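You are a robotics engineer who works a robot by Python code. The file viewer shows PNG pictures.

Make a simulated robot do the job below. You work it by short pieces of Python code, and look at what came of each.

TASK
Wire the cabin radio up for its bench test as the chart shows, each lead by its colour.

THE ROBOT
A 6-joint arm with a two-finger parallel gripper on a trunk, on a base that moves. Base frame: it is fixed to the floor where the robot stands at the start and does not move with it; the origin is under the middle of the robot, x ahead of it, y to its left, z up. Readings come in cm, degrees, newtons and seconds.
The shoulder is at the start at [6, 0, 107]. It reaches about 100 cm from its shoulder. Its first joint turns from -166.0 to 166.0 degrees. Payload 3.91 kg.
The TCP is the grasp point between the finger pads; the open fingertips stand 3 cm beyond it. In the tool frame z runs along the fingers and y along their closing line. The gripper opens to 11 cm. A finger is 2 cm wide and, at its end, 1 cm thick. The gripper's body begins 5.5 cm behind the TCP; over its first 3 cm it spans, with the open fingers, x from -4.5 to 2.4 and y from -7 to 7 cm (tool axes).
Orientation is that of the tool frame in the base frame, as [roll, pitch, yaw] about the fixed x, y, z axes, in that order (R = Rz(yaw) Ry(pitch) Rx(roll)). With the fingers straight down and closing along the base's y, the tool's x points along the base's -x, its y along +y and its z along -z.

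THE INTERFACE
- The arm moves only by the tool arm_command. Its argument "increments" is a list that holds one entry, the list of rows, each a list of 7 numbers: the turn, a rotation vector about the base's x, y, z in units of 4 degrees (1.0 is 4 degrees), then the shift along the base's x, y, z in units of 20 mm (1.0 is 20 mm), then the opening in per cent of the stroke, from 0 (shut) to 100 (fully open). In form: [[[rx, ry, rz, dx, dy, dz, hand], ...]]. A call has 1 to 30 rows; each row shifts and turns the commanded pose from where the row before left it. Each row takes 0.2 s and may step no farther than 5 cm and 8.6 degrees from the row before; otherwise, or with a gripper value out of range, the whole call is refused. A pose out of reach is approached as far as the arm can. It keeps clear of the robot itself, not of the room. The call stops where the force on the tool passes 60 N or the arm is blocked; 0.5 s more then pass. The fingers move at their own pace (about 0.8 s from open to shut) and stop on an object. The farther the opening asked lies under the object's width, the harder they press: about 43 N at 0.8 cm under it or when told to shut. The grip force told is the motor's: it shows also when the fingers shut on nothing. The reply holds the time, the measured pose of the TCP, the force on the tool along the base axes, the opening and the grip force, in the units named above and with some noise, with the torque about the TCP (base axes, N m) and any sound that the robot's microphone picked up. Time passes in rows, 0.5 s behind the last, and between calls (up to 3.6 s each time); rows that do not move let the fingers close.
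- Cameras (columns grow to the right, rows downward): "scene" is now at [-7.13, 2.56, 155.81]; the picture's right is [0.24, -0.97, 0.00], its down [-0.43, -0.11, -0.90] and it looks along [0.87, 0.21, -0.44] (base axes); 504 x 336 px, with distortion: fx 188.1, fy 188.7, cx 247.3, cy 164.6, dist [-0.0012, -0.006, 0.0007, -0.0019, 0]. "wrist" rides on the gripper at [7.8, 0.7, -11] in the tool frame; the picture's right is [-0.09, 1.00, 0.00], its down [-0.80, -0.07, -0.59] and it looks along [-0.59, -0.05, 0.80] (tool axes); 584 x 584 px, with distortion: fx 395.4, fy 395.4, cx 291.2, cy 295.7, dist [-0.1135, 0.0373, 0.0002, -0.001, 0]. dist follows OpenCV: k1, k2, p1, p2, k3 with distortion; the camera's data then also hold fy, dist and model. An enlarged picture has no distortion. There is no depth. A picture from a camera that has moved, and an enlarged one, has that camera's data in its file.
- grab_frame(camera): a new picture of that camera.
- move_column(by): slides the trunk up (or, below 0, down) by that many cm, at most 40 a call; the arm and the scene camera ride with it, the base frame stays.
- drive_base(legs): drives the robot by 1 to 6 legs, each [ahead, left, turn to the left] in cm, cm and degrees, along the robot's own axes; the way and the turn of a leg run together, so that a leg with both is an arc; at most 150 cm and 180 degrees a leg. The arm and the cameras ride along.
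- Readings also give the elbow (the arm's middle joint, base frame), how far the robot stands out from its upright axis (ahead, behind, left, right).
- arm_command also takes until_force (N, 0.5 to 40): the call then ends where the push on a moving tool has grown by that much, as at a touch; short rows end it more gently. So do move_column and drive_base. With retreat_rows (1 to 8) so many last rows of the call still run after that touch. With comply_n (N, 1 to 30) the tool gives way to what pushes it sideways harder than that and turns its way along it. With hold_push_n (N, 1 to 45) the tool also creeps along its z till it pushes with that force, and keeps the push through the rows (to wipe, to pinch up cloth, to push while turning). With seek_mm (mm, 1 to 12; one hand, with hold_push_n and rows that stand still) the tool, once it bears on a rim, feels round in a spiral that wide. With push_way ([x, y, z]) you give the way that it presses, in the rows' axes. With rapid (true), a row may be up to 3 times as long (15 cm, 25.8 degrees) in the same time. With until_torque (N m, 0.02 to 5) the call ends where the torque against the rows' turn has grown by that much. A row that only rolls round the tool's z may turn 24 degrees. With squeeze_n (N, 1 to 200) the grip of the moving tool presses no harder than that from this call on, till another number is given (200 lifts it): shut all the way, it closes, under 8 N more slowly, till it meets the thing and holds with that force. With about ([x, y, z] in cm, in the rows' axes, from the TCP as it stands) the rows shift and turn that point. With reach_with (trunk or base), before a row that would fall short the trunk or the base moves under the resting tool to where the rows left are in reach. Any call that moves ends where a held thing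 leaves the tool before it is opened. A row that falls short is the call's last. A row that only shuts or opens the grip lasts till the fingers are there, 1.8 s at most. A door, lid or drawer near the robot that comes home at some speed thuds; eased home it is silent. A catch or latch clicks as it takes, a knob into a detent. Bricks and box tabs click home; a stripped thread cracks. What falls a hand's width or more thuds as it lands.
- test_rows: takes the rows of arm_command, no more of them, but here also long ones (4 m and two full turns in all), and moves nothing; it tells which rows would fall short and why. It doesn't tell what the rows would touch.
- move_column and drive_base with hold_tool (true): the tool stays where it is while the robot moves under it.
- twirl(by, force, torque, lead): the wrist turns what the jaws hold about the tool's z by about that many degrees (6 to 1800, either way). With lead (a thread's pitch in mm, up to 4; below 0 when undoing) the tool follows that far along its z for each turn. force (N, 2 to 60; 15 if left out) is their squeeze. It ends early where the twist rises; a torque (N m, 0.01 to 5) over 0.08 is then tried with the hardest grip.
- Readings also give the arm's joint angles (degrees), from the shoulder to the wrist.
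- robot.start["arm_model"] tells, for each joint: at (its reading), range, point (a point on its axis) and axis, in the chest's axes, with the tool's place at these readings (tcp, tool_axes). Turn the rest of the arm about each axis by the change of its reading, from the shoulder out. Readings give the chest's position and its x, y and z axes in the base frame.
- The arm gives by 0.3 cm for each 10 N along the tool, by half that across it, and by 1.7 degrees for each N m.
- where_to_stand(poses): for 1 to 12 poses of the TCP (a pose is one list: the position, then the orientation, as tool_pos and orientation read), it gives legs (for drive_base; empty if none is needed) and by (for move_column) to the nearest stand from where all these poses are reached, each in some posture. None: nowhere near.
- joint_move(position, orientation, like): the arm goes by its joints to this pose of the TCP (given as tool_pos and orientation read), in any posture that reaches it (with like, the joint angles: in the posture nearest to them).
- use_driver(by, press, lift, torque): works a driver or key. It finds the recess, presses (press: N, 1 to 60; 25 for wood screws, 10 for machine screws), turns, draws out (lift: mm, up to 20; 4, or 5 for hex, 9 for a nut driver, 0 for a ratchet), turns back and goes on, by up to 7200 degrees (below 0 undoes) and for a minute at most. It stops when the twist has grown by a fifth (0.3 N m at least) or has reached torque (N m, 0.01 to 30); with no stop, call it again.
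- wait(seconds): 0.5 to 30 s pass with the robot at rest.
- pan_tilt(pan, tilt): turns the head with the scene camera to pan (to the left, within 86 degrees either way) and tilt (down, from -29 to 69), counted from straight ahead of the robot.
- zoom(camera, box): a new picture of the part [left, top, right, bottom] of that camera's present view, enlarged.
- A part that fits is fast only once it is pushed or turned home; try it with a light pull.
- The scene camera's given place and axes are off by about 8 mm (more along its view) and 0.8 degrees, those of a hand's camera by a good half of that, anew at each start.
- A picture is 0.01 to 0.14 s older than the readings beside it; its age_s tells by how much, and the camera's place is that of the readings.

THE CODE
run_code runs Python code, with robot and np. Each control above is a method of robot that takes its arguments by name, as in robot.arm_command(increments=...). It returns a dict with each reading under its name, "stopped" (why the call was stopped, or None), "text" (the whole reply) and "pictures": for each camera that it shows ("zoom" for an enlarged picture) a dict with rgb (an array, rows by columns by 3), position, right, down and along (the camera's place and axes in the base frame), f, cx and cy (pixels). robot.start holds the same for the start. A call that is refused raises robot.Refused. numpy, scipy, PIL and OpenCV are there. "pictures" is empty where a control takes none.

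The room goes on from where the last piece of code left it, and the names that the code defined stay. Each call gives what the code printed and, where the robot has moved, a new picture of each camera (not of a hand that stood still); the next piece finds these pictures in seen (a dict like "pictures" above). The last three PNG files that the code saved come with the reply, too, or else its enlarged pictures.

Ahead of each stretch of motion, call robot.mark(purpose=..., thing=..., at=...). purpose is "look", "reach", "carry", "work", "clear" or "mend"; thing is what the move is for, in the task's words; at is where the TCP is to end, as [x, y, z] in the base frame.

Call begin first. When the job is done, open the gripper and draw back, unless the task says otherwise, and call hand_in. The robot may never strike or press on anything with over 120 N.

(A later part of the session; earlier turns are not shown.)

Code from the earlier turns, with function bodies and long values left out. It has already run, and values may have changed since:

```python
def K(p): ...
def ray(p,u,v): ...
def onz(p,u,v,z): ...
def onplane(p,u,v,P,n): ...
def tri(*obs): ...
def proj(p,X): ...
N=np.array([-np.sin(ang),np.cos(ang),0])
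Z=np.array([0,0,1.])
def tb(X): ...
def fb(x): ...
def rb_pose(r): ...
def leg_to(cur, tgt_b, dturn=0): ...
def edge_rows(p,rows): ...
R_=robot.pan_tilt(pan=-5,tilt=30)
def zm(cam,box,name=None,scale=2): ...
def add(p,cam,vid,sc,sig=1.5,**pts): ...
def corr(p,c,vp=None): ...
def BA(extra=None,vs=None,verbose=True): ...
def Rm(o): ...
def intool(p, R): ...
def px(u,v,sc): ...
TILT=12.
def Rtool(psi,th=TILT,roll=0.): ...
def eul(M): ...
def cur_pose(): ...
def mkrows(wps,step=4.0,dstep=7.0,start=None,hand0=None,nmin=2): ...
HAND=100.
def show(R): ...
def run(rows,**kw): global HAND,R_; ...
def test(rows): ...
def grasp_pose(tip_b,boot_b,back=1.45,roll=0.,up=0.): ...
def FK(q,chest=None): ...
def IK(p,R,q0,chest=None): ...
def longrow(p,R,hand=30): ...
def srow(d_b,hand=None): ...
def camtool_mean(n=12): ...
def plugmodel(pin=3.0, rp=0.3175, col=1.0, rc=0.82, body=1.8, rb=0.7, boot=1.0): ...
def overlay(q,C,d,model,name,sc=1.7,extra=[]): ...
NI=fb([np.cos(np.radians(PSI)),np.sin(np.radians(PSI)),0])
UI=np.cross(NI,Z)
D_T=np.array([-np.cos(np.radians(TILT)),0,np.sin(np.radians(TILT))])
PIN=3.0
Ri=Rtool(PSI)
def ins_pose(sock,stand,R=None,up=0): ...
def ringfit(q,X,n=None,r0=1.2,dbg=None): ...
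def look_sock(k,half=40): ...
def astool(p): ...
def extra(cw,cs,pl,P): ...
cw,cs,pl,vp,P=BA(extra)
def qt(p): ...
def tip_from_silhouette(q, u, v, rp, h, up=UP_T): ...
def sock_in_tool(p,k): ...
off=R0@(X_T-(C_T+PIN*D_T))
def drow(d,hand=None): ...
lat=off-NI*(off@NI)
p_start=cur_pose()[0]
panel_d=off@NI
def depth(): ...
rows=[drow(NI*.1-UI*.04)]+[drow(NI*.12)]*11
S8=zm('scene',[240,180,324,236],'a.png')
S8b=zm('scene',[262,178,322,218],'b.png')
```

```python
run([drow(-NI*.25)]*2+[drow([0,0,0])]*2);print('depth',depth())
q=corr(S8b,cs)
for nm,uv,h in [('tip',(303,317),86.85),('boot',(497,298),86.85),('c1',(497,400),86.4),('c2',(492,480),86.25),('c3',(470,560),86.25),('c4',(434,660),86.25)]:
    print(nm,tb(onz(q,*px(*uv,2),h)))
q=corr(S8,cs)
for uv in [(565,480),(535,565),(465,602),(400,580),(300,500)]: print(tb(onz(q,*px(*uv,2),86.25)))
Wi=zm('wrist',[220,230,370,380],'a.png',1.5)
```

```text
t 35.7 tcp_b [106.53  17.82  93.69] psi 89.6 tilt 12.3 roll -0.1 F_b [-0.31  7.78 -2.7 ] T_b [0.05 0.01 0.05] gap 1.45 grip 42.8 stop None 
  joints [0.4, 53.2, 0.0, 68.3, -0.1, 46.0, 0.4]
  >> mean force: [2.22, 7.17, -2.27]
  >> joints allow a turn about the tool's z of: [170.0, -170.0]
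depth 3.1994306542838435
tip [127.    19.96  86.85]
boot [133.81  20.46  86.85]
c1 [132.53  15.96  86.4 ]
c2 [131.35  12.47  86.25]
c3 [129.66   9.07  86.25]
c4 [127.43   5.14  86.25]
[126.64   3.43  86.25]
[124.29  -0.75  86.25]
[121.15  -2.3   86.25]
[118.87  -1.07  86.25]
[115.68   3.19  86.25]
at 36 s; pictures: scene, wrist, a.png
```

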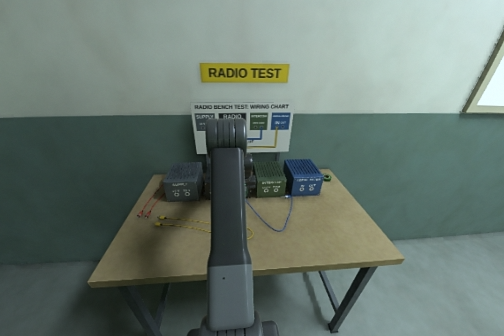

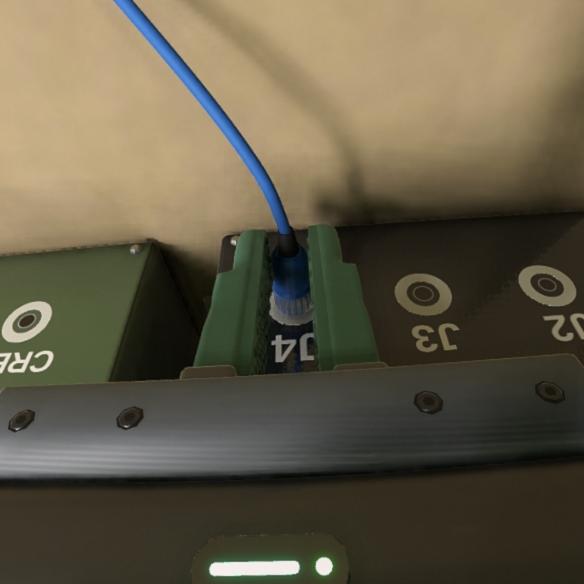

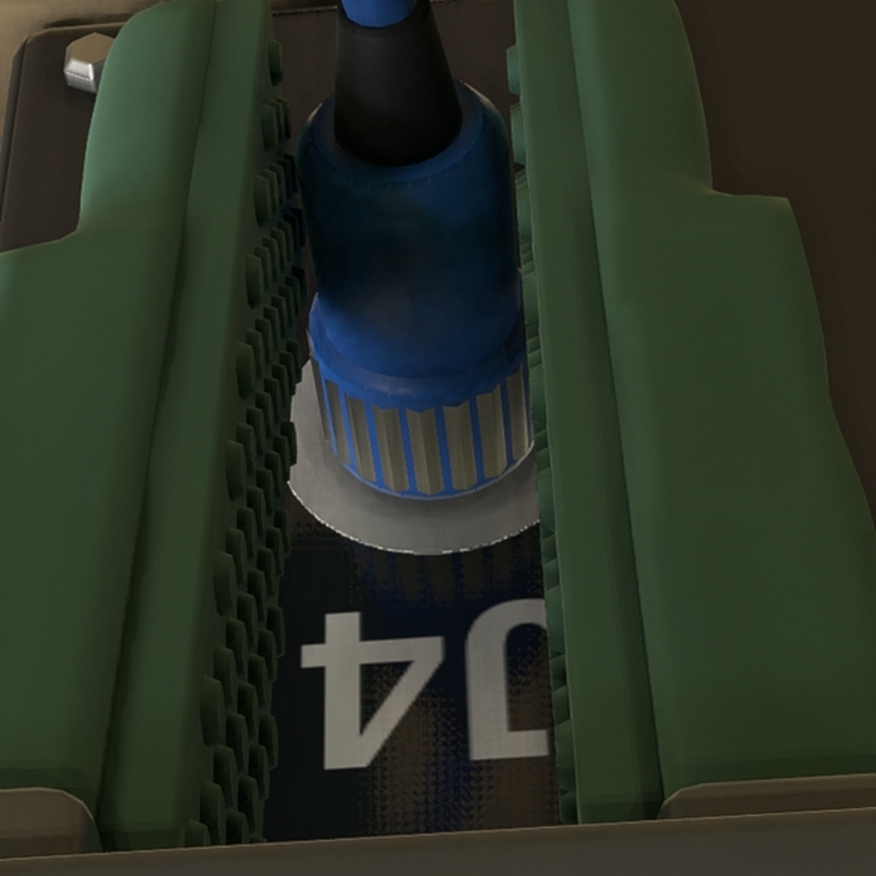

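```python
ZT=86.03
robot.mark(purpose='clear',thing='blue lead, plug in RADIO J4',at=list(map(float,cur_pose()[0]+[0,0,3])))
run([drow(NI*.25),drow([0,0,0],28)])
p_,R0=cur_pose()
Rc=Rtool(80,8);tipc=fb([132.0,14.3,ZT+.14+.1]);pc=tipc-Rc@[0,0,3]
rows=mkrows([(p_+fb([0,-.6,3.2]),Ri,28),(fb([120,13.5,98]),Rtool(85,10),28),(pc+[0,0,3],Rc,28),(pc,Rc,28)],step=3.2);test(rows)
robot.mark(purpose='mend',thing='blue lead, cable behind the second plug',at=list(map(float,pc)))
run(rows)
p_,R0=cur_pose();print('lowest corner',tb(p_+R0@[1,0,3]))
Wi=zm('wrist',[200,200,390,390],'a.png',1.5)
```

```text
t 36.7 tcp_b [106.73  17.49  93.62] psi 89.5 tilt 11.8 roll 0.0 F_b [ 0.03 -0.1   0.5 ] T_b [-0.02 -0.02 -0.02] gap 3.03 grip 0.0 stop None 
  joints [0.5, 53.4, 0.0, 67.8, 0.0, 46.8, 0.3]
  >> joints allow a turn about the tool's z of: [170.0, -170.0]
13 every row is in reach
t 39.7 tcp_b [131.81  13.9   89.  ] psi 80.0 tilt 7.9 roll -0.0 F_b [-1.46 -0.68  1.4 ] T_b [-0.03  0.07 -0.02] gap 3.06 grip 0.7 stop None 
  joints [23.1, 62.8, 0.0, 55.3, 2.0, 54.1, -13.9]
  >> joints allow a turn about the tool's z of: [180.0, -150.0]
lowest corner [131.71  13.33  85.89]
at 40 s; pictures: scene, wrist, a.png
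```

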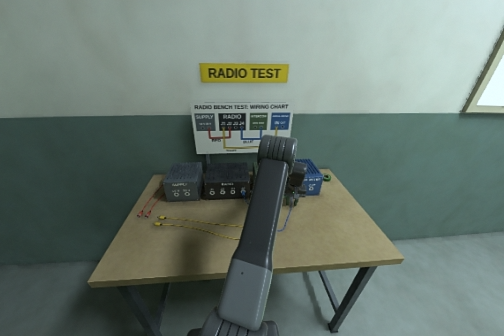

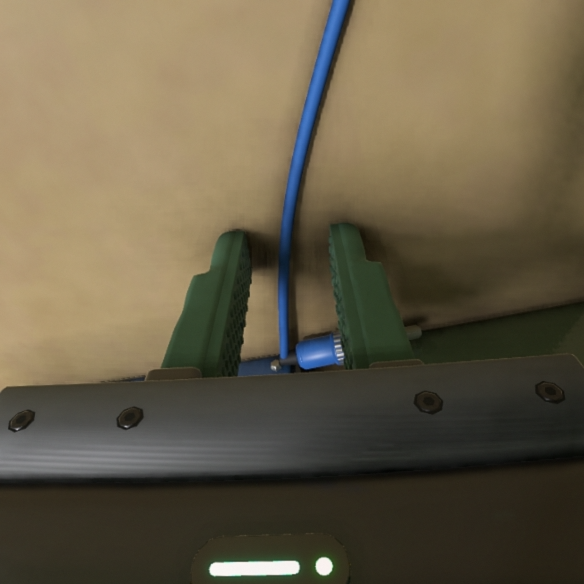

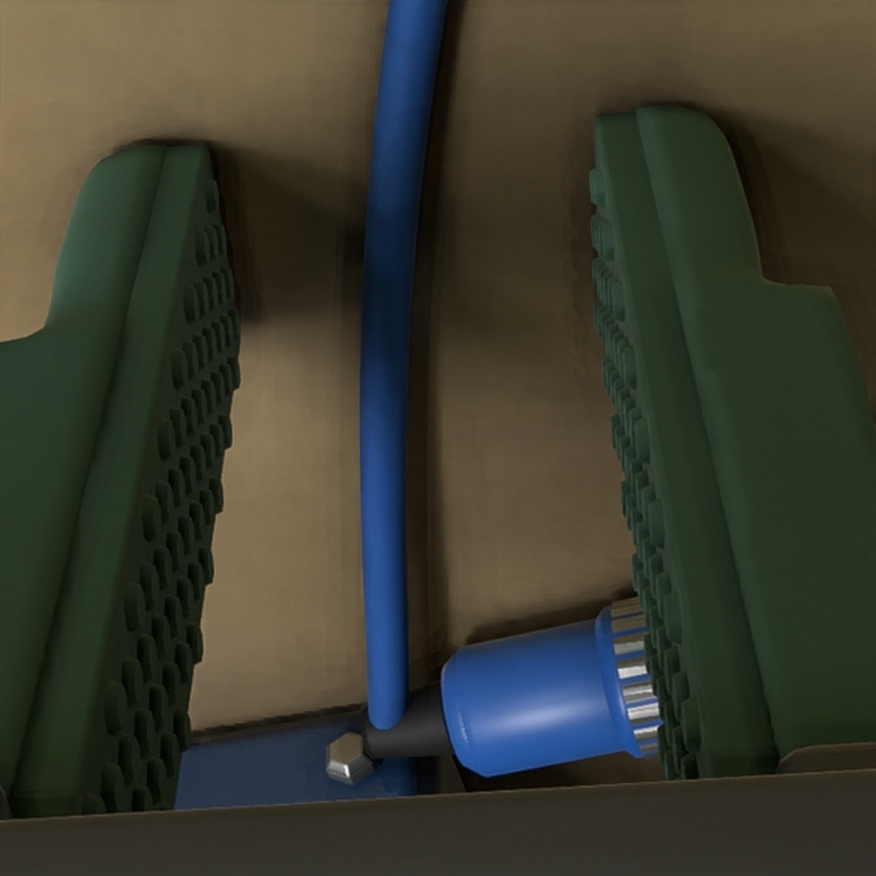

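```python
run([drow([0,0,.03],2)])
p_,R0=cur_pose()
if R_['finger_gap']>0.28:
    tgt=p_+fb([0.5,-10,0.5])
    robot.mark(purpose='mend',thing='blue lead, draw second plug clear of the panels',at=list(map(float,tgt)))
    run(mkrows([(p_+fb([0,-1.5,.45]),Rtool(81,8.5),2),(tgt,Rtool(88,TILT),2)],step=1.3))
Wi=zm('wrist',[200,200,390,390],'a.png',1.5)
```

```text
t 40.9 tcp_b [131.67  13.96  89.14] psi 79.9 tilt 8.2 roll 0.1 F_b [-0.25 -0.19  0.2 ] T_b [ 0.   -0.04  0.01] gap 0.4 grip 7.5 stop None 
  joints [23.1, 62.7, 0.0, 55.6, 2.4, 53.7, -14.1]
  >> joints allow a turn about the tool's z of: [180.0, -150.0]
t 43.6 tcp_b [132.36   3.83  89.7 ] psi 87.9 tilt 11.6 roll -0.2 F_b [-0.03  0.1  -0.7 ] T_b [-0.03 -0.03  0.  ] gap 0.4 grip 7.9 stop None 
  joints [28.6, 53.1, 0.0, 75.4, 7.6, 41.2, -31.5]
  >> joints allow a turn about the tool's z of: [200.0, -140.0]
at 44 s; pictures: scene, wrist, a.png
```

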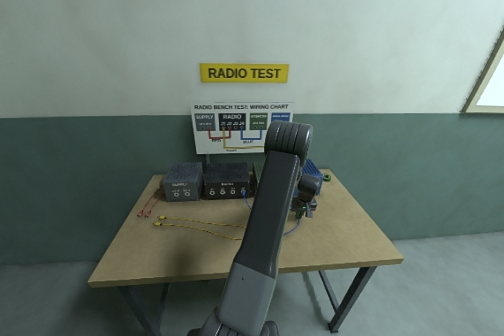

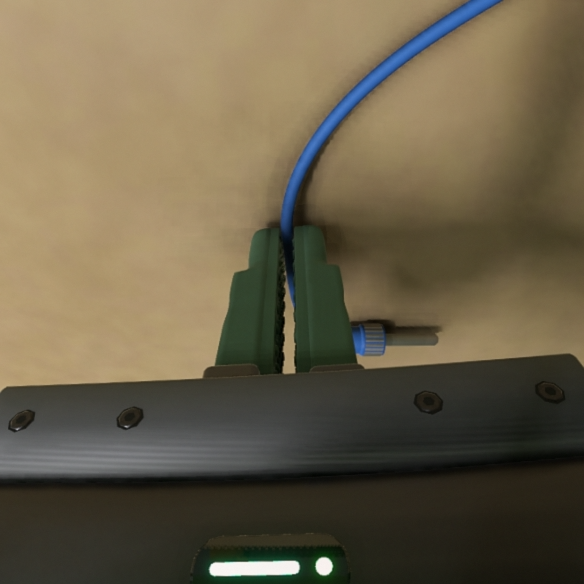

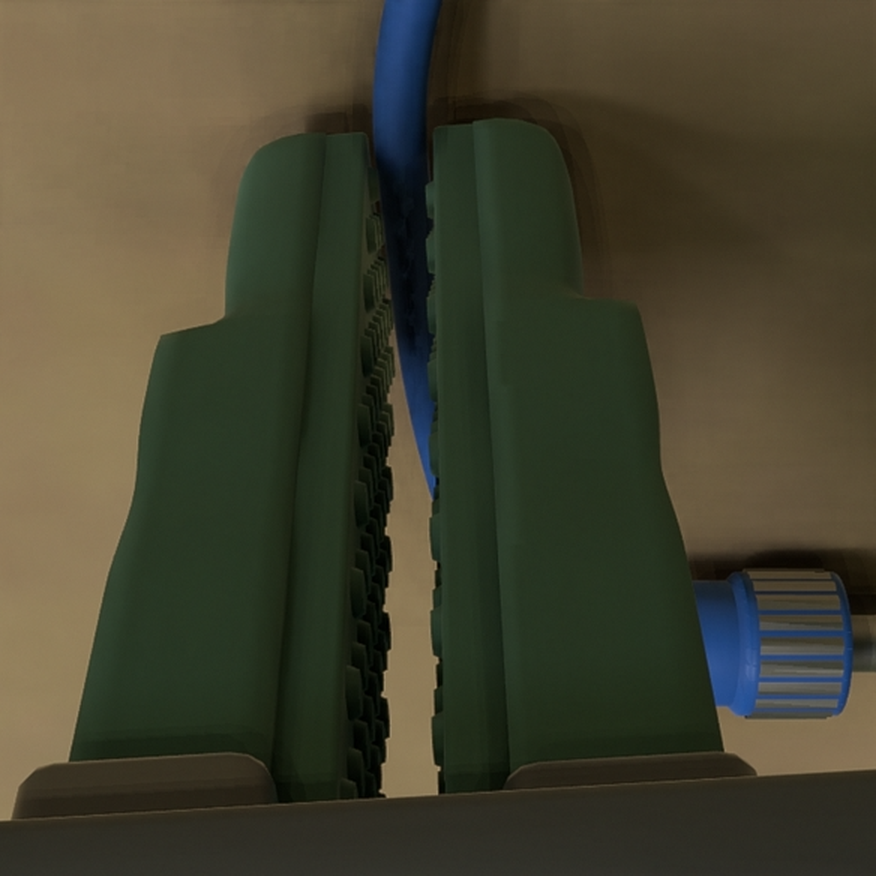

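```python
run([drow([0,0,0],15),drow([0,0,.5],30)])
Wi=zm('wrist',[260,220,460,420],'a.png',1.5)
```

```text
t 45.0 tcp_b [132.3    3.76  90.26] psi 87.9 tilt 12.0 roll -0.1 F_b [ 0.37 -0.83  0.  ] T_b [ 0.01 -0.01 -0.01] gap 3.29 grip 0.1 stop None 
  joints [28.6, 52.5, 0.0, 75.6, 7.9, 41.3, -31.8]
  >> joints allow a turn about the tool's z of: [200.0, -140.0]
at 45 s; pictures: scene, wrist, a.png
```

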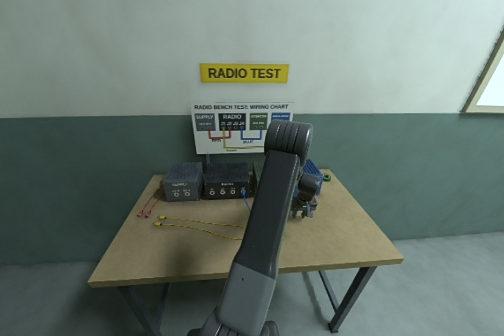

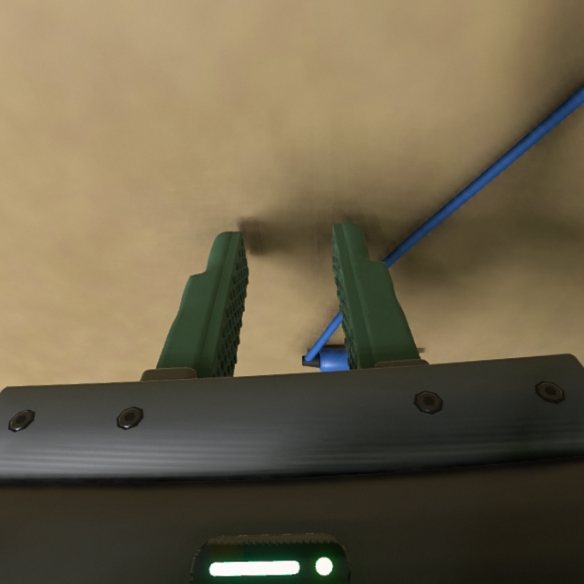

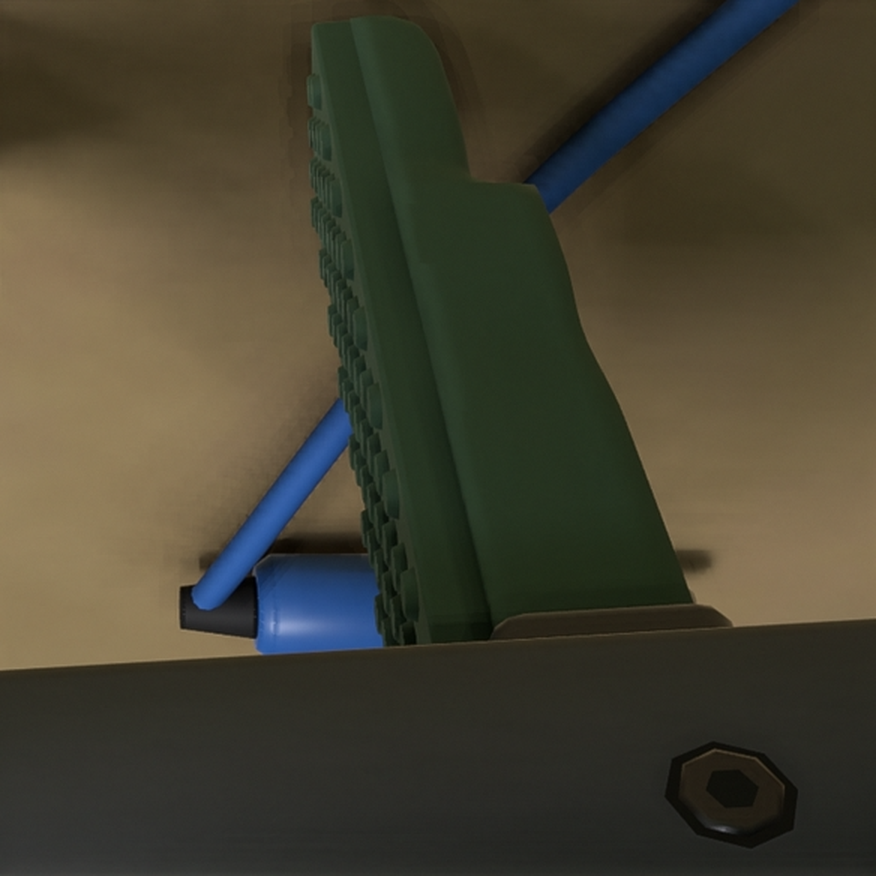

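```python
q=corr(Wi,cw);W9=seen['wrist'];q9=corr(W9,cw)
print('boot end',tb(onz(q,*px(183,608,1.5),86.83)),'body rear',tb(onz(q,*px(260,606,1.5),86.83)),'body',tb(onz(q,*px(370,603,1.5),86.83)),'pin',tb(onz(q,*px(692,603,1.5),86.83)))
for uv,h in [((205,598),86.83),((270,518),86.7),((345,420),86.55),((545,195),86.3),((760,10),86.25)]: print(tb(onz(q,*px(*uv,1.5),h)))
print(tb(onz(q9,583,95,86.25)))
q=corr(S8,cs)
for uv in [(188,58),(187,85),(190,20),(190,45)]:
    print([tb(onplane(q,*px(*uv,2),fb([0,n,0]),N)) for n in (13,15,18)])
S9=zm('scene',[230,170,335,240],'a.png')
```

```text
boot end [132.53  13.33  86.83] body rear [131.51  13.44  86.83] body [130.05  13.58  86.83] pin [125.76  14.23  86.83]
[132.22  13.13  86.83]
[131.26  11.62  86.7 ]
[130.26   9.97  86.55]
[128.08   6.8   86.3 ]
[126.19   4.68  86.25]
[121.93  -0.12  86.25]
[array([111.84,  13.  , 101.19]), array([112.14,  15.  ,  99.69]), array([112.6 ,  18.  ,  97.44])]
[array([111.85,  13.  ,  99.83]), array([112.15,  15.  ,  98.29]), array([112.61,  18.  ,  95.99])]
[array([111.85,  13.  , 103.08]), array([112.16,  15.  , 101.63]), array([112.61,  18.  ,  99.46])]
[array([111.89,  13.  , 101.84]), array([112.2 ,  15.  , 100.36]), array([112.66,  18.  ,  98.13])]
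at 45 s; pictures: a.png
```

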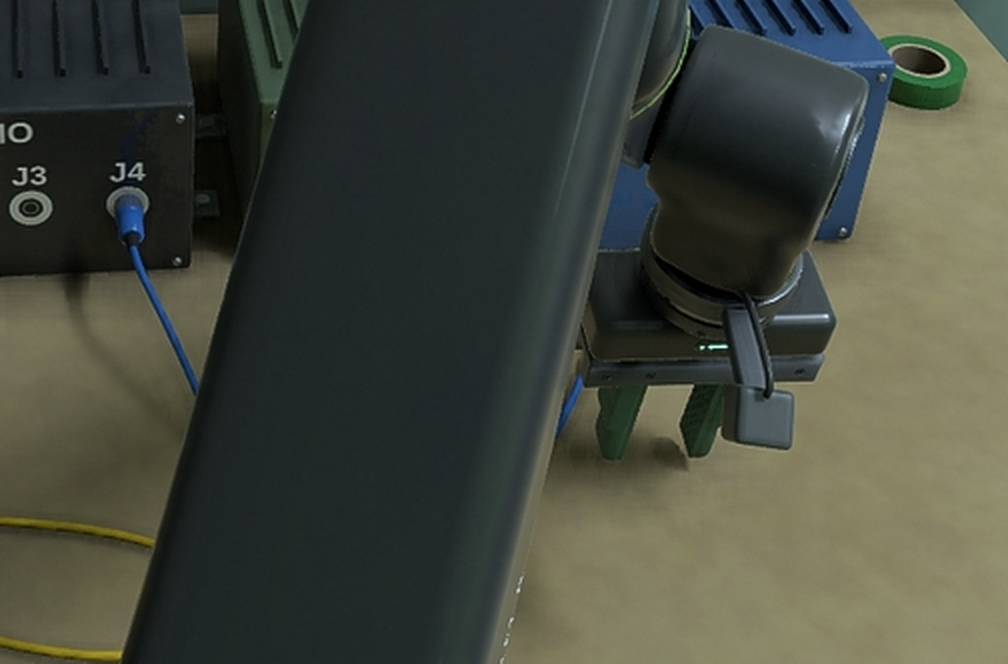

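```python
R2=Rtool(150);GZ=2.38
def gpose(Gb,R,up=0): 
    # put the lowest finger corner 'up' over the bench, with the pad centre line through Gb at plug height
    G=fb([Gb[0],Gb[1],ZT+.8+up]);return G-R@[0,0,GZ]
GZ=3-(0.8-0.03-np.sin(np.radians(TILT)))/np.cos(np.radians(TILT));print(GZ)
p_,R0=cur_pose()
pre=gpose([130.7,12.7],R2,2.6)
rows=mkrows([(p_+fb([0,1.2,1.7]),Rtool(102),29),(pre,R2,27)],step=2.5);test(rows)
robot.mark(purpose='reach',thing='blue lead, second plug',at=list(map(float,gpose([130.7,13.5],R2))))
run(rows)
Wi=zm('wrist',[190,170,390,370],'a.png',1.7)
```

```text
2.4253543036239495
11 every row is in reach
t 47.9 tcp_b [131.08  12.74  91.89] psi 150.4 tilt 12.0 roll 0.3 F_b [-0.29 -0.41  0.4 ] T_b [ 0.03 -0.03 -0.04] gap 2.98 grip 0.1 stop None 
  joints [26.3, 62.0, 0.0, 50.2, 13.0, 67.6, -91.3]
  >> joints allow a turn about the tool's z of: [260.0, -80.0]
at 48 s; pictures: scene, wrist, a.png
```

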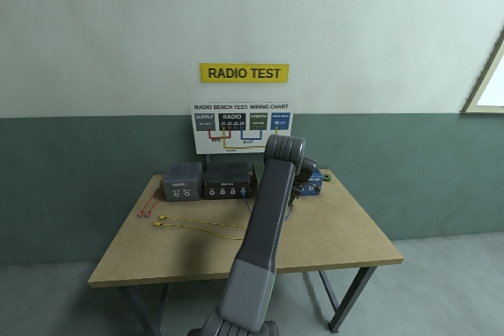

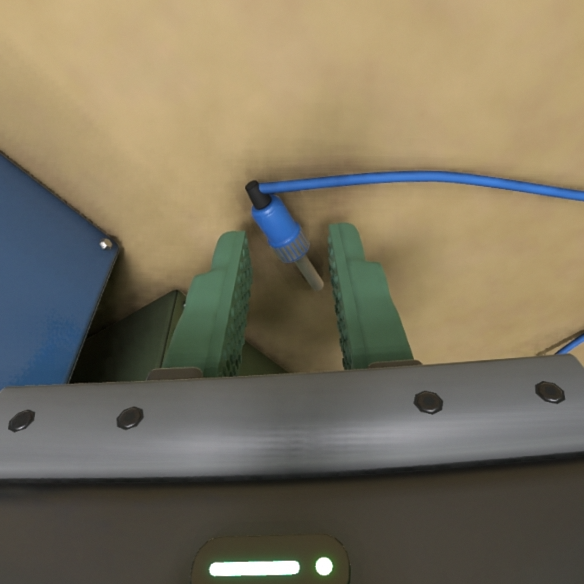

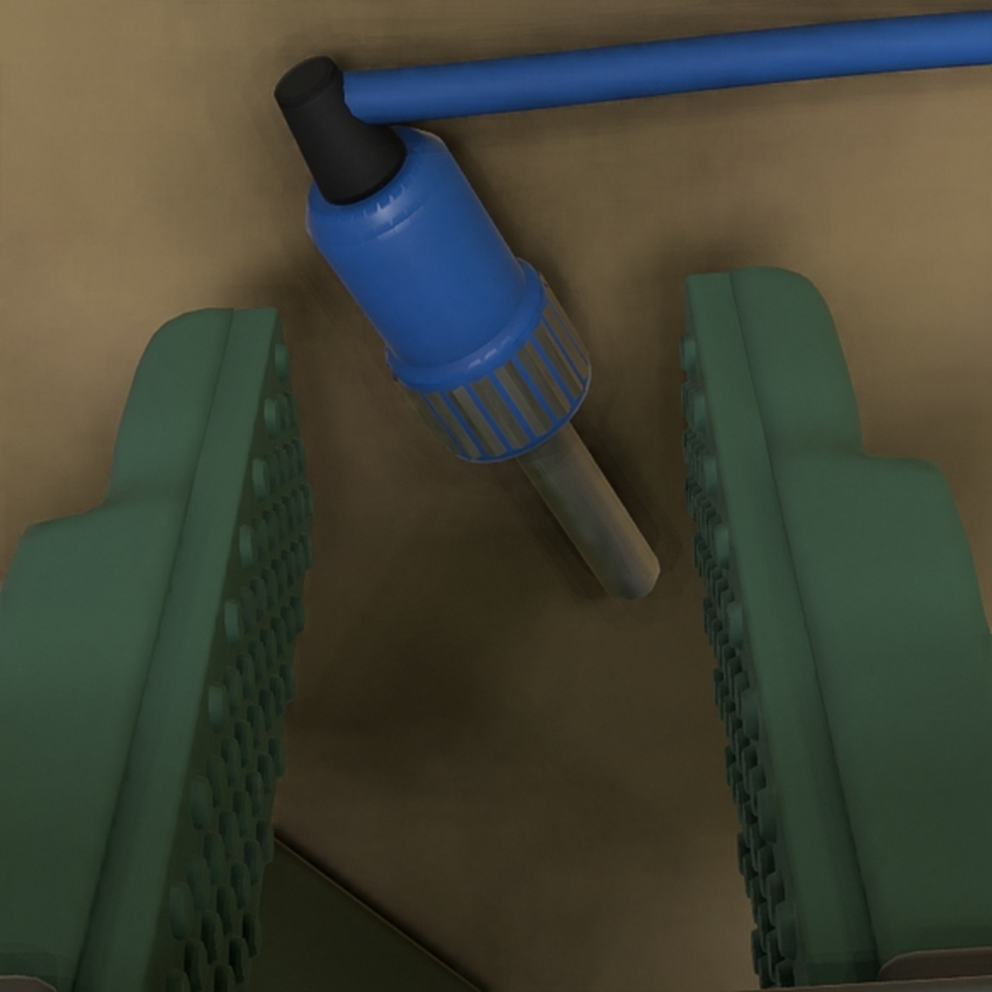

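```python
q=corr(Wi,cw);h=ZT+.8
bo=tb(onz(q,*px(309,83,1.7),h));sp=tb(onz(q,*px(631,569,1.7),h));d=(sp-bo)/np.linalg.norm(sp-bo)
print(bo,sp,np.linalg.norm(sp-bo),np.degrees(np.arctan2(d[1],d[0])))
cab=[tb(onz(q,*px(*uv,1.7),hh)) for uv,hh in [((350,98),h),((500,87),h-.1),((700,63),h-.25),((900,44),h-.4)]];print(np.array(cab))
print('meter screw',tb(onz(corr(seen['wrist'],cw),105,244,86.98)),tb(P['mLL']))
for ps_ in (150,155):
  for back in (1.7,1.9):
    G=bo+d*back;f=np.array([np.cos(np.radians(ps_)),np.sin(np.radians(ps_)),0]);l=np.cross(Z,f)
    print(ps_,back,'G',G,'cable fwd,lat',[(round((c-G)@f,2),round((c-G)@l,2)) for c in cab],'meter corner lat',(np.array([133.4,20.5,0])-G)@-l,'intercom corner fwd',(np.array([129.7,20.6,0])-G)@f)
```

```text
[132.52  13.28  86.83] [126.06  14.16  86.83] 6.520657157488575 172.24610601117254
[[132.22  13.09  86.83]
 [131.55  12.06  86.73]
 [130.7   10.64  86.58]
 [129.81   9.23  86.43]]
meter screw [134.13  20.52  86.98] [134.18  20.5   86.99]
150 1.7 G [130.84  13.51  86.83] cable fwd,lat [(np.float64(-1.4), np.float64(-0.33)), (np.float64(-1.33), np.float64(0.9)), (np.float64(-1.31), np.float64(2.55)), (np.float64(-1.25), np.float64(4.22))] meter corner lat 7.336282117099528 intercom corner fwd 4.533649061235442
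150 1.9 G [130.64  13.53  86.83] cable fwd,lat [(np.float64(-1.59), np.float64(-0.41)), (np.float64(-1.52), np.float64(0.82)), (np.float64(-1.5), np.float64(2.48)), (np.float64(-1.43), np.float64(4.15))] meter corner lat 7.411999259906953 intercom corner fwd 4.348535814045842
155 1.7 G [130.84  13.51  86.83] cable fwd,lat [(np.float64(-1.43), np.float64(-0.21)), (np.float64(-1.25), np.float64(1.01)), (np.float64(-1.09), np.float64(2.66)), (np.float64(-0.88), np.float64(4.32))] meter corner lat 7.419868489882508 intercom corner fwd 4.030688256241847
155 1.9 G [130.64  13.53  86.83] cable fwd,lat [(np.float64(-1.62), np.float64(-0.27)), (np.float64(-1.44), np.float64(0.95)), (np.float64(-1.28), np.float64(2.6)), (np.float64(-1.07), np.float64(4.26))] meter corner lat 7.479163823550681 intercom corner fwd 3.8396802370249095
at 48 s; pictures: none, as the robot has not moved
```

```python
f=np.array([np.cos(np.radians(150)),np.sin(np.radians(150)),0]);l=np.cross(Z,f)
G=bo+d*1.76+l*.18
pg=gpose(G,R2)
run(mkrows([(pg+[0,0,1.9]+fb(f*.15),R2,27),(pg+[0,0,.8]+fb(f*.1),R2,27)],step=1.2))
run([srow(-f*.05+[0,0,-.2])]*2+[srow([0,0,-.08])]*8+[srow([0,0,.06])],until_force=3,retreat_rows=1)
p_,R0=cur_pose();print('lowest corner',tb(p_+R0@[1,0,3]))
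Wi=zm('wrist',[220,210,370,360],'a.png',1.7)
```

```text
t 49.0 tcp_b [131.01  13.18  89.94] psi 149.8 tilt 11.8 roll -0.4 F_b [-0.24  1.39  0.  ] T_b [-0.03 -0.02  0.01] gap 2.98 grip 0.0 stop None 
  joints [26.1, 63.6, 0.0, 50.2, 13.0, 65.3, -91.0]
  >> joints allow a turn about the tool's z of: [260.0, -80.0]
t 51.7 tcp_b [131.32  12.95  89.21] psi 149.8 tilt 11.8 roll -0.4 F_b [-0.41 -0.03  0.6 ] T_b [-0.   -0.02  0.02] gap 2.98 grip 0.0 stop None 
  joints [26.1, 64.1, 0.0, 50.6, 13.0, 64.4, -91.3]
  >> joints allow a turn about the tool's z of: [260.0, -80.0]
  >> a touch in row 10; it went on from row 11
lowest corner [131.64  12.78  86.07]
at 52 s; pictures: scene, wrist, a.png
```

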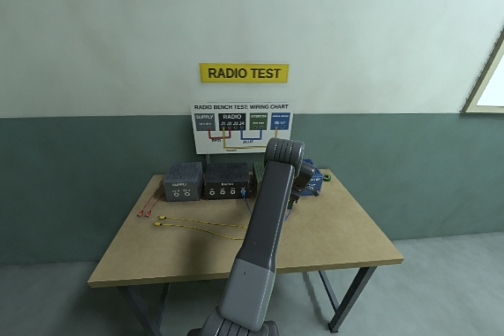

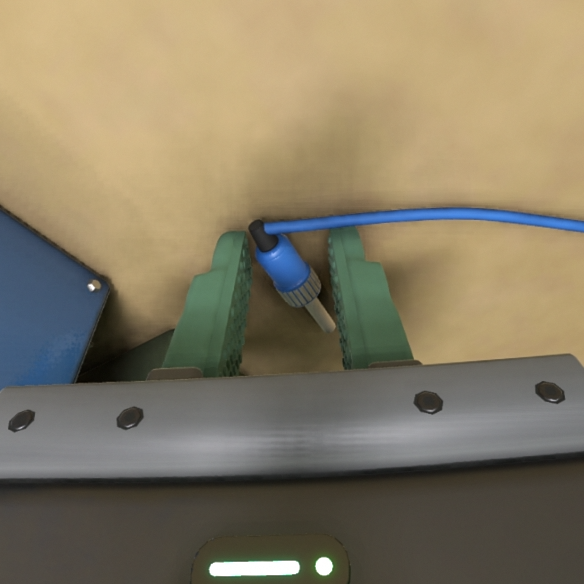

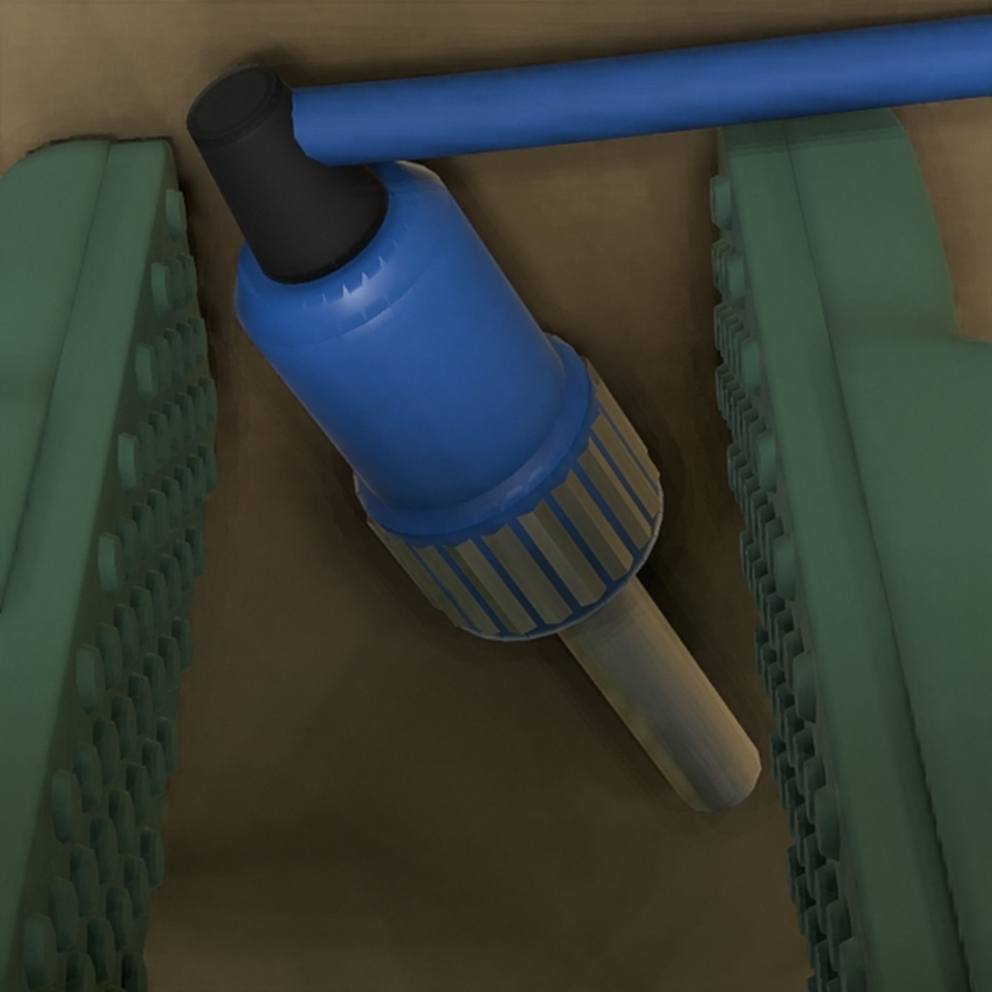

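```python
run([srow(-f*.04,22),srow(-f*.04,17),srow(-f*.04,12),srow([0,0,0],0)])
Wi=zm('wrist',[220,210,370,360],'a.png',1.7)
```

```text
t 53.7 tcp_b [131.19  13.02  89.19] psi 149.8 tilt 12.0 roll -0.3 F_b [-0.22 -0.28  0.3 ] T_b [0.01 0.03 0.  ] gap 1.42 grip 40.7 stop None 
  joints [26.2, 64.1, 0.0, 50.4, 13.2, 64.7, -91.4]
  >> joints allow a turn about the tool's z of: [260.0, -80.0]
at 54 s; pictures: scene, wrist, a.png
```

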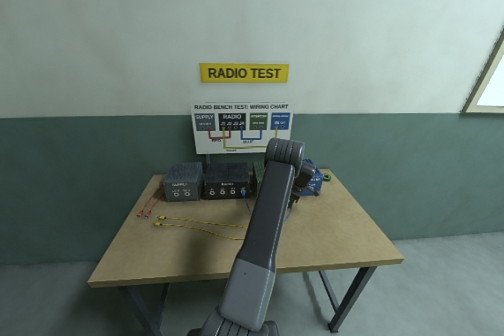

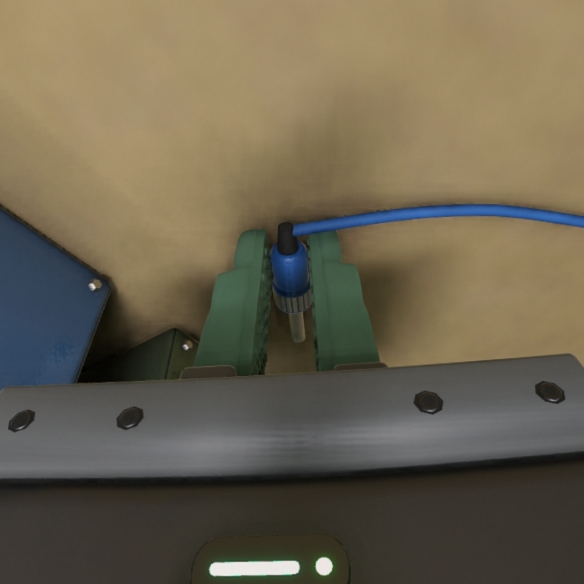

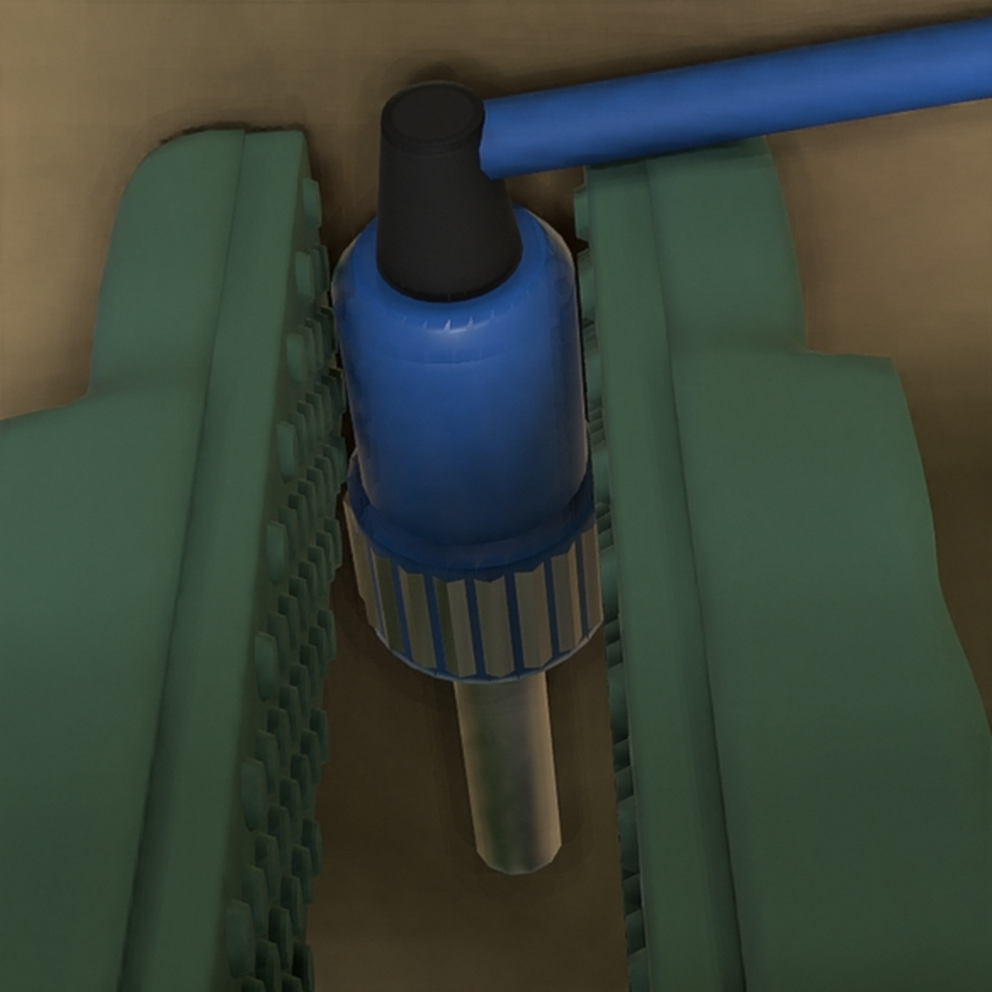

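```python
S_T=tip_from_silhouette(qt(Wi),*px(520,874,1.7),.3175,.78);C_T=S_T-D_T*(PIN-.3175);print(C_T)
p_,R0=cur_pose()
pt=ins_pose(P['COM'],1.0,up=-0.03);print(tb(pt))
rows=mkrows([(p_+fb([-.5,-1.0,2.5]),Rtool(145),0),(pt+fb([0.9,-1.8,.2]),Rtool(99),0),(pt,Ri,0)],step=2.2,dstep=6.5);test(rows)
robot.mark(purpose='carry',thing='blue lead, second plug to INTERCOM COM',at=list(map(float,ins_pose(P['COM'],-PIN))))
run(rows)
W7=zm('wrist',[220,230,370,380],'a.png',1.7)
for k in ('CREW','IN'):
    try: look_sock(k,50)
    except Exception as e: print(k,e)
X_T=sock_in_tool(W7,'COM')
p_,R0=cur_pose();off=R0@(X_T-(C_T+PIN*D_T));print('tip->hole (u,n,z)',off@UI,off@NI,off[2])
overlay(qt(W7),C_T,D_T,plugmodel(),'a.png',extra=[X_T,C_T+D_T*(PIN+off@NI)])
```

```text
[-2.36  0.02  2.92]
[124.52  13.72  93.61]
12 every row is in reach
t 56.4 tcp_b [124.55  13.85  93.57] psi 89.6 tilt 11.7 roll 0.2 F_b [-0.6  -0.41 -0.5 ] T_b [0.02 0.03 0.  ] gap 1.42 grip 39.9 stop None 
  joints [17.9, 54.4, 0.0, 64.8, 4.7, 49.7, -20.0]
  >> joints allow a turn about the tool's z of: [190.0, -150.0]
CREW [119.13  20.66  91.38] r 1.191 90 d [ 0.09 -0.    0.13]
IN [139.02  20.55  91.36] r 1.194 89 d [-0.01  0.    0.09]
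COM seen at [124.6   20.74  91.31] r 1.194 57
tip->hole (u,n,z) -0.017029493672366225 1.0980387592184853 -0.0006452715014248089
at 56 s; pictures: scene, wrist, a.png
```

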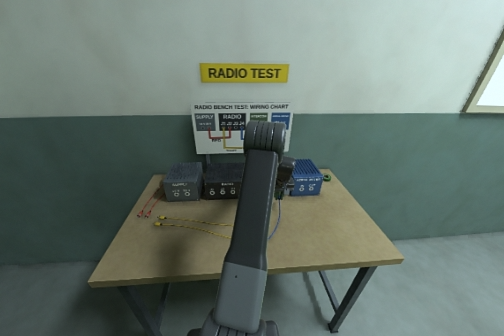

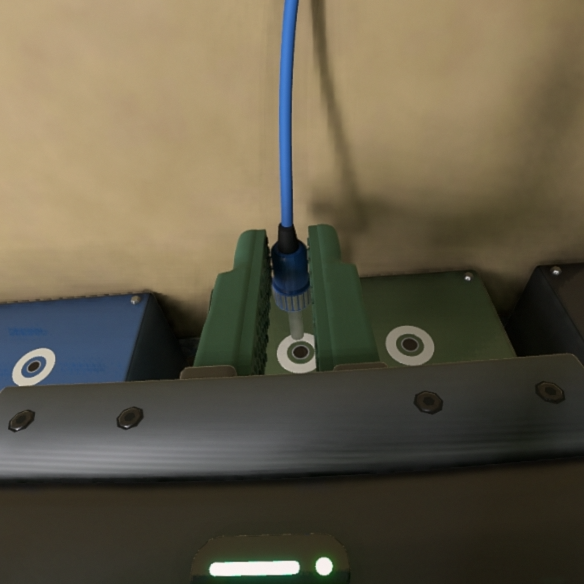

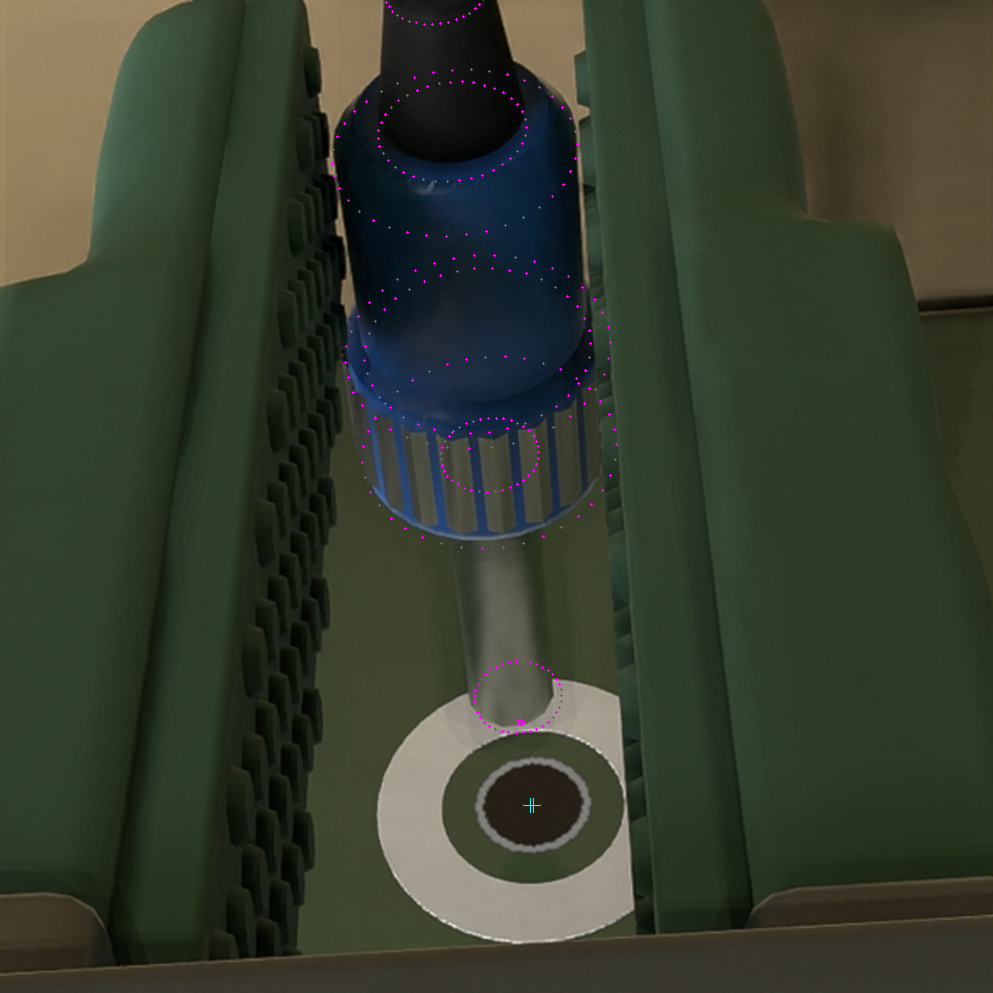

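```python
for hh in (.78,.72,.66):
    S2_=tip_from_silhouette(qt(W7),*px(512,727,1.7),.3175,hh);off=R0@(X_T-(S2_+.3175*D_T));print(hh,S2_,(S2_-S_T)@D_T,'tip->hole',np.array([off@UI,off@NI,off[2]]))
```

```text
0.78 [-4.81 -0.03  3.44] -0.1774610075075825 tip->hole [-0.07  1.28 -0.  ]
0.72 [-4.88 -0.03  3.51] -0.09224682752162727 tip->hole [-0.07  1.19  0.06]
0.66 [-4.96 -0.04  3.59] -0.007032647535672433 tip->hole [-0.07  1.11  0.12]
at 56 s; pictures: none, as the robot has not moved
```

```python
S_T=tip_from_silhouette(qt(W7),*px(512,727,1.7),.3175,.68);C_T=S_T-D_T*(PIN-.3175)
off=R0@(X_T-(C_T+PIN*D_T))
lat=off-NI*(off@NI);p_start=cur_pose()[0];panel_d=off@NI
robot.mark(purpose='work',thing='blue lead, push plug into INTERCOM COM',at=list(map(float,p_start+lat+NI*(panel_d+PIN))))
rows=[drow(lat/2+NI*.3)]*2+[drow(NI*.17)]*6+[drow(NI*.25)]*11
run(rows,until_force=8);print('depth',depth())
if depth()>1.6:
    Fl=np.array(R_['contact_force']);Fl=Fl-NI*(Fl@NI)
    n=int(np.ceil((PIN+.35-depth())/.12))
    run([drow(NI*.12+Fl*.015)]+[drow(NI*.12)]*(n-1),until_force=25);print('depth',depth())
Wi=zm('wrist',[220,230,370,380],'a.png',1.5)
```

```text
t 60.1 tcp_b [124.37  16.65  93.72] psi 89.7 tilt 11.4 roll 0.2 F_b [ 2.31  0.01 -0.4 ] T_b [ 0.04 -0.03 -0.05] gap 1.42 grip 40.7 stop stopped in row 16: the force on the tool changed by as much as was asked; the commanded pose now lies on the row's line, as far along as the tool got 
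  joints [17.0, 57.2, 0.0, 58.7, 4.1, 53.1, -18.6]
  >> joints allow a turn about the tool's z of: [190.0, -150.0]
  >> stopped in row 16: the force on the tool changed by as much as was asked; the commanded pose now lies on the row's line, as far along as the tool got
depth 1.6653789317664185
t 63.4 tcp_b [124.51  17.82  93.7 ] psi 89.8 tilt 11.3 roll 0.3 F_b [ -2.58 -11.87   0.8 ] T_b [-0.2   0.04  0.1 ] gap 1.42 grip 40.9 stop None 
  joints [16.8, 58.9, 0.0, 55.2, 4.2, 55.1, -18.4]
  >> joints allow a turn about the tool's z of: [190.0, -150.0]
  >> heard: snap
depth 2.8348931369687893
at 63 s; pictures: scene, wrist, a.png
```

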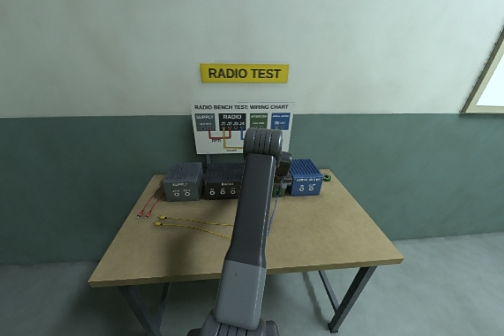

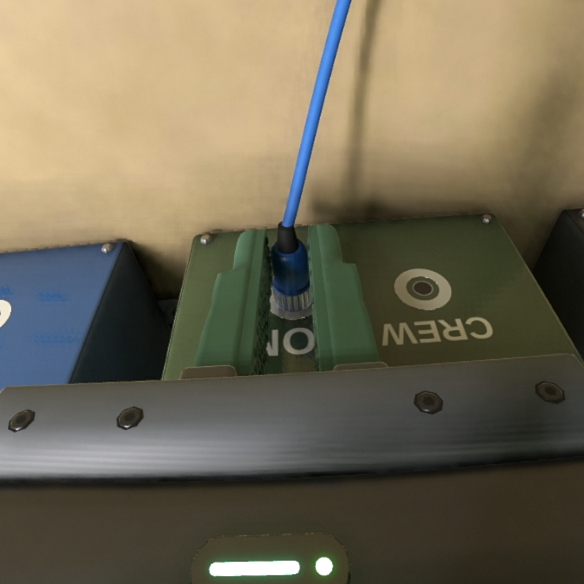

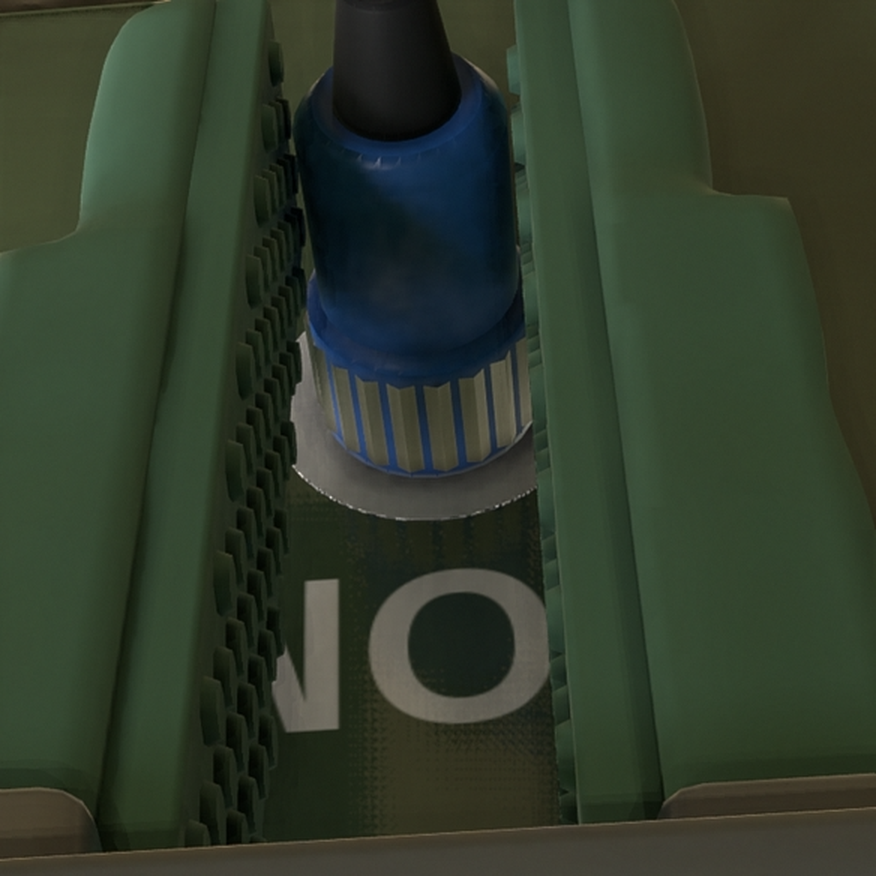

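```python
run([drow(-NI*.3)]*2+[drow([0,0,0])]*2)
Wi=zm('wrist',[220,230,370,380],'a.png',1.2)
if tb(R_['contact_force'])[1]>-2:
    robot.mark(purpose='clear',thing='blue lead, plug in INTERCOM COM',at=list(map(float,cur_pose()[0]+[0,0,3])))
    run([drow(NI*.1),drow([0,0,0],28)])
    d=tb(P['yf_t'])-tb(P['yf_b']);d[2]=0;d/=np.linalg.norm(d);psi=np.degrees(np.arctan2(d[1],d[0]));R3=Rtool(psi)
    G=tb(P['yf_b'])+d*1.5;pg=gpose(G,R3);pre=pg+[0,0,4.5]-fb(d)*.8
    p_,R0=cur_pose()
    rows=mkrows([(p_+fb([0,-.8,3.5]),Ri,28),(fb([105,10,101]),Rtool(112),28),(pre+fb([5,0,2.5]),Rtool(psi-6),28),(pre,R3,28)],step=4.2);test(rows)
    robot.mark(purpose='reach',thing='yellow lead, first plug',at=list(map(float,pg)))
    run(rows)
    Wi=zm('wrist',[200,170,400,370],'b.png',1.7)
    S10=zm('scene',[205,172,315,245],'c.png')
```

```text
t 64.2 tcp_b [124.49  17.81  93.66] psi 89.7 tilt 11.7 roll 0.1 F_b [-1.91  2.01 -2.6 ] T_b [-0.1   0.03  0.06] gap 1.42 grip 40.4 stop None 
  joints [16.9, 58.3, 0.0, 56.2, 4.2, 54.1, -18.5]
  >> mean force: [-0.58, 2.32, -2.35]
  >> joints allow a turn about the tool's z of: [190.0, -150.0]
t 64.9 tcp_b [124.7   17.77  93.68] psi 89.7 tilt 11.7 roll 0.2 F_b [-0.05  1.14 -0.3 ] T_b [-0.02  0.02  0.02] gap 3.04 grip 0.0 stop None 
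  joints [17.0, 58.5, 0.0, 56.0, 4.3, 54.3, -18.6]
  >> joints allow a turn about the tool's z of: [190.0, -150.0]
18 every row is in reach
t 69.5 tcp_b [68.74  9.   93.54] psi 166.9 tilt 12.3 roll -0.3 F_b [-0.48 -0.47 -0.4 ] T_b [ 0.02  0.03 -0.03] gap 3.04 grip 0.0 stop None 
  joints [-32.0, 53.7, 0.0, 65.1, 10.8, 52.7, -50.8]
  >> joints allow a turn about the tool's z of: [220.0, -120.0]
at 70 s; pictures: scene, wrist, a.png, b.png, c.png
```

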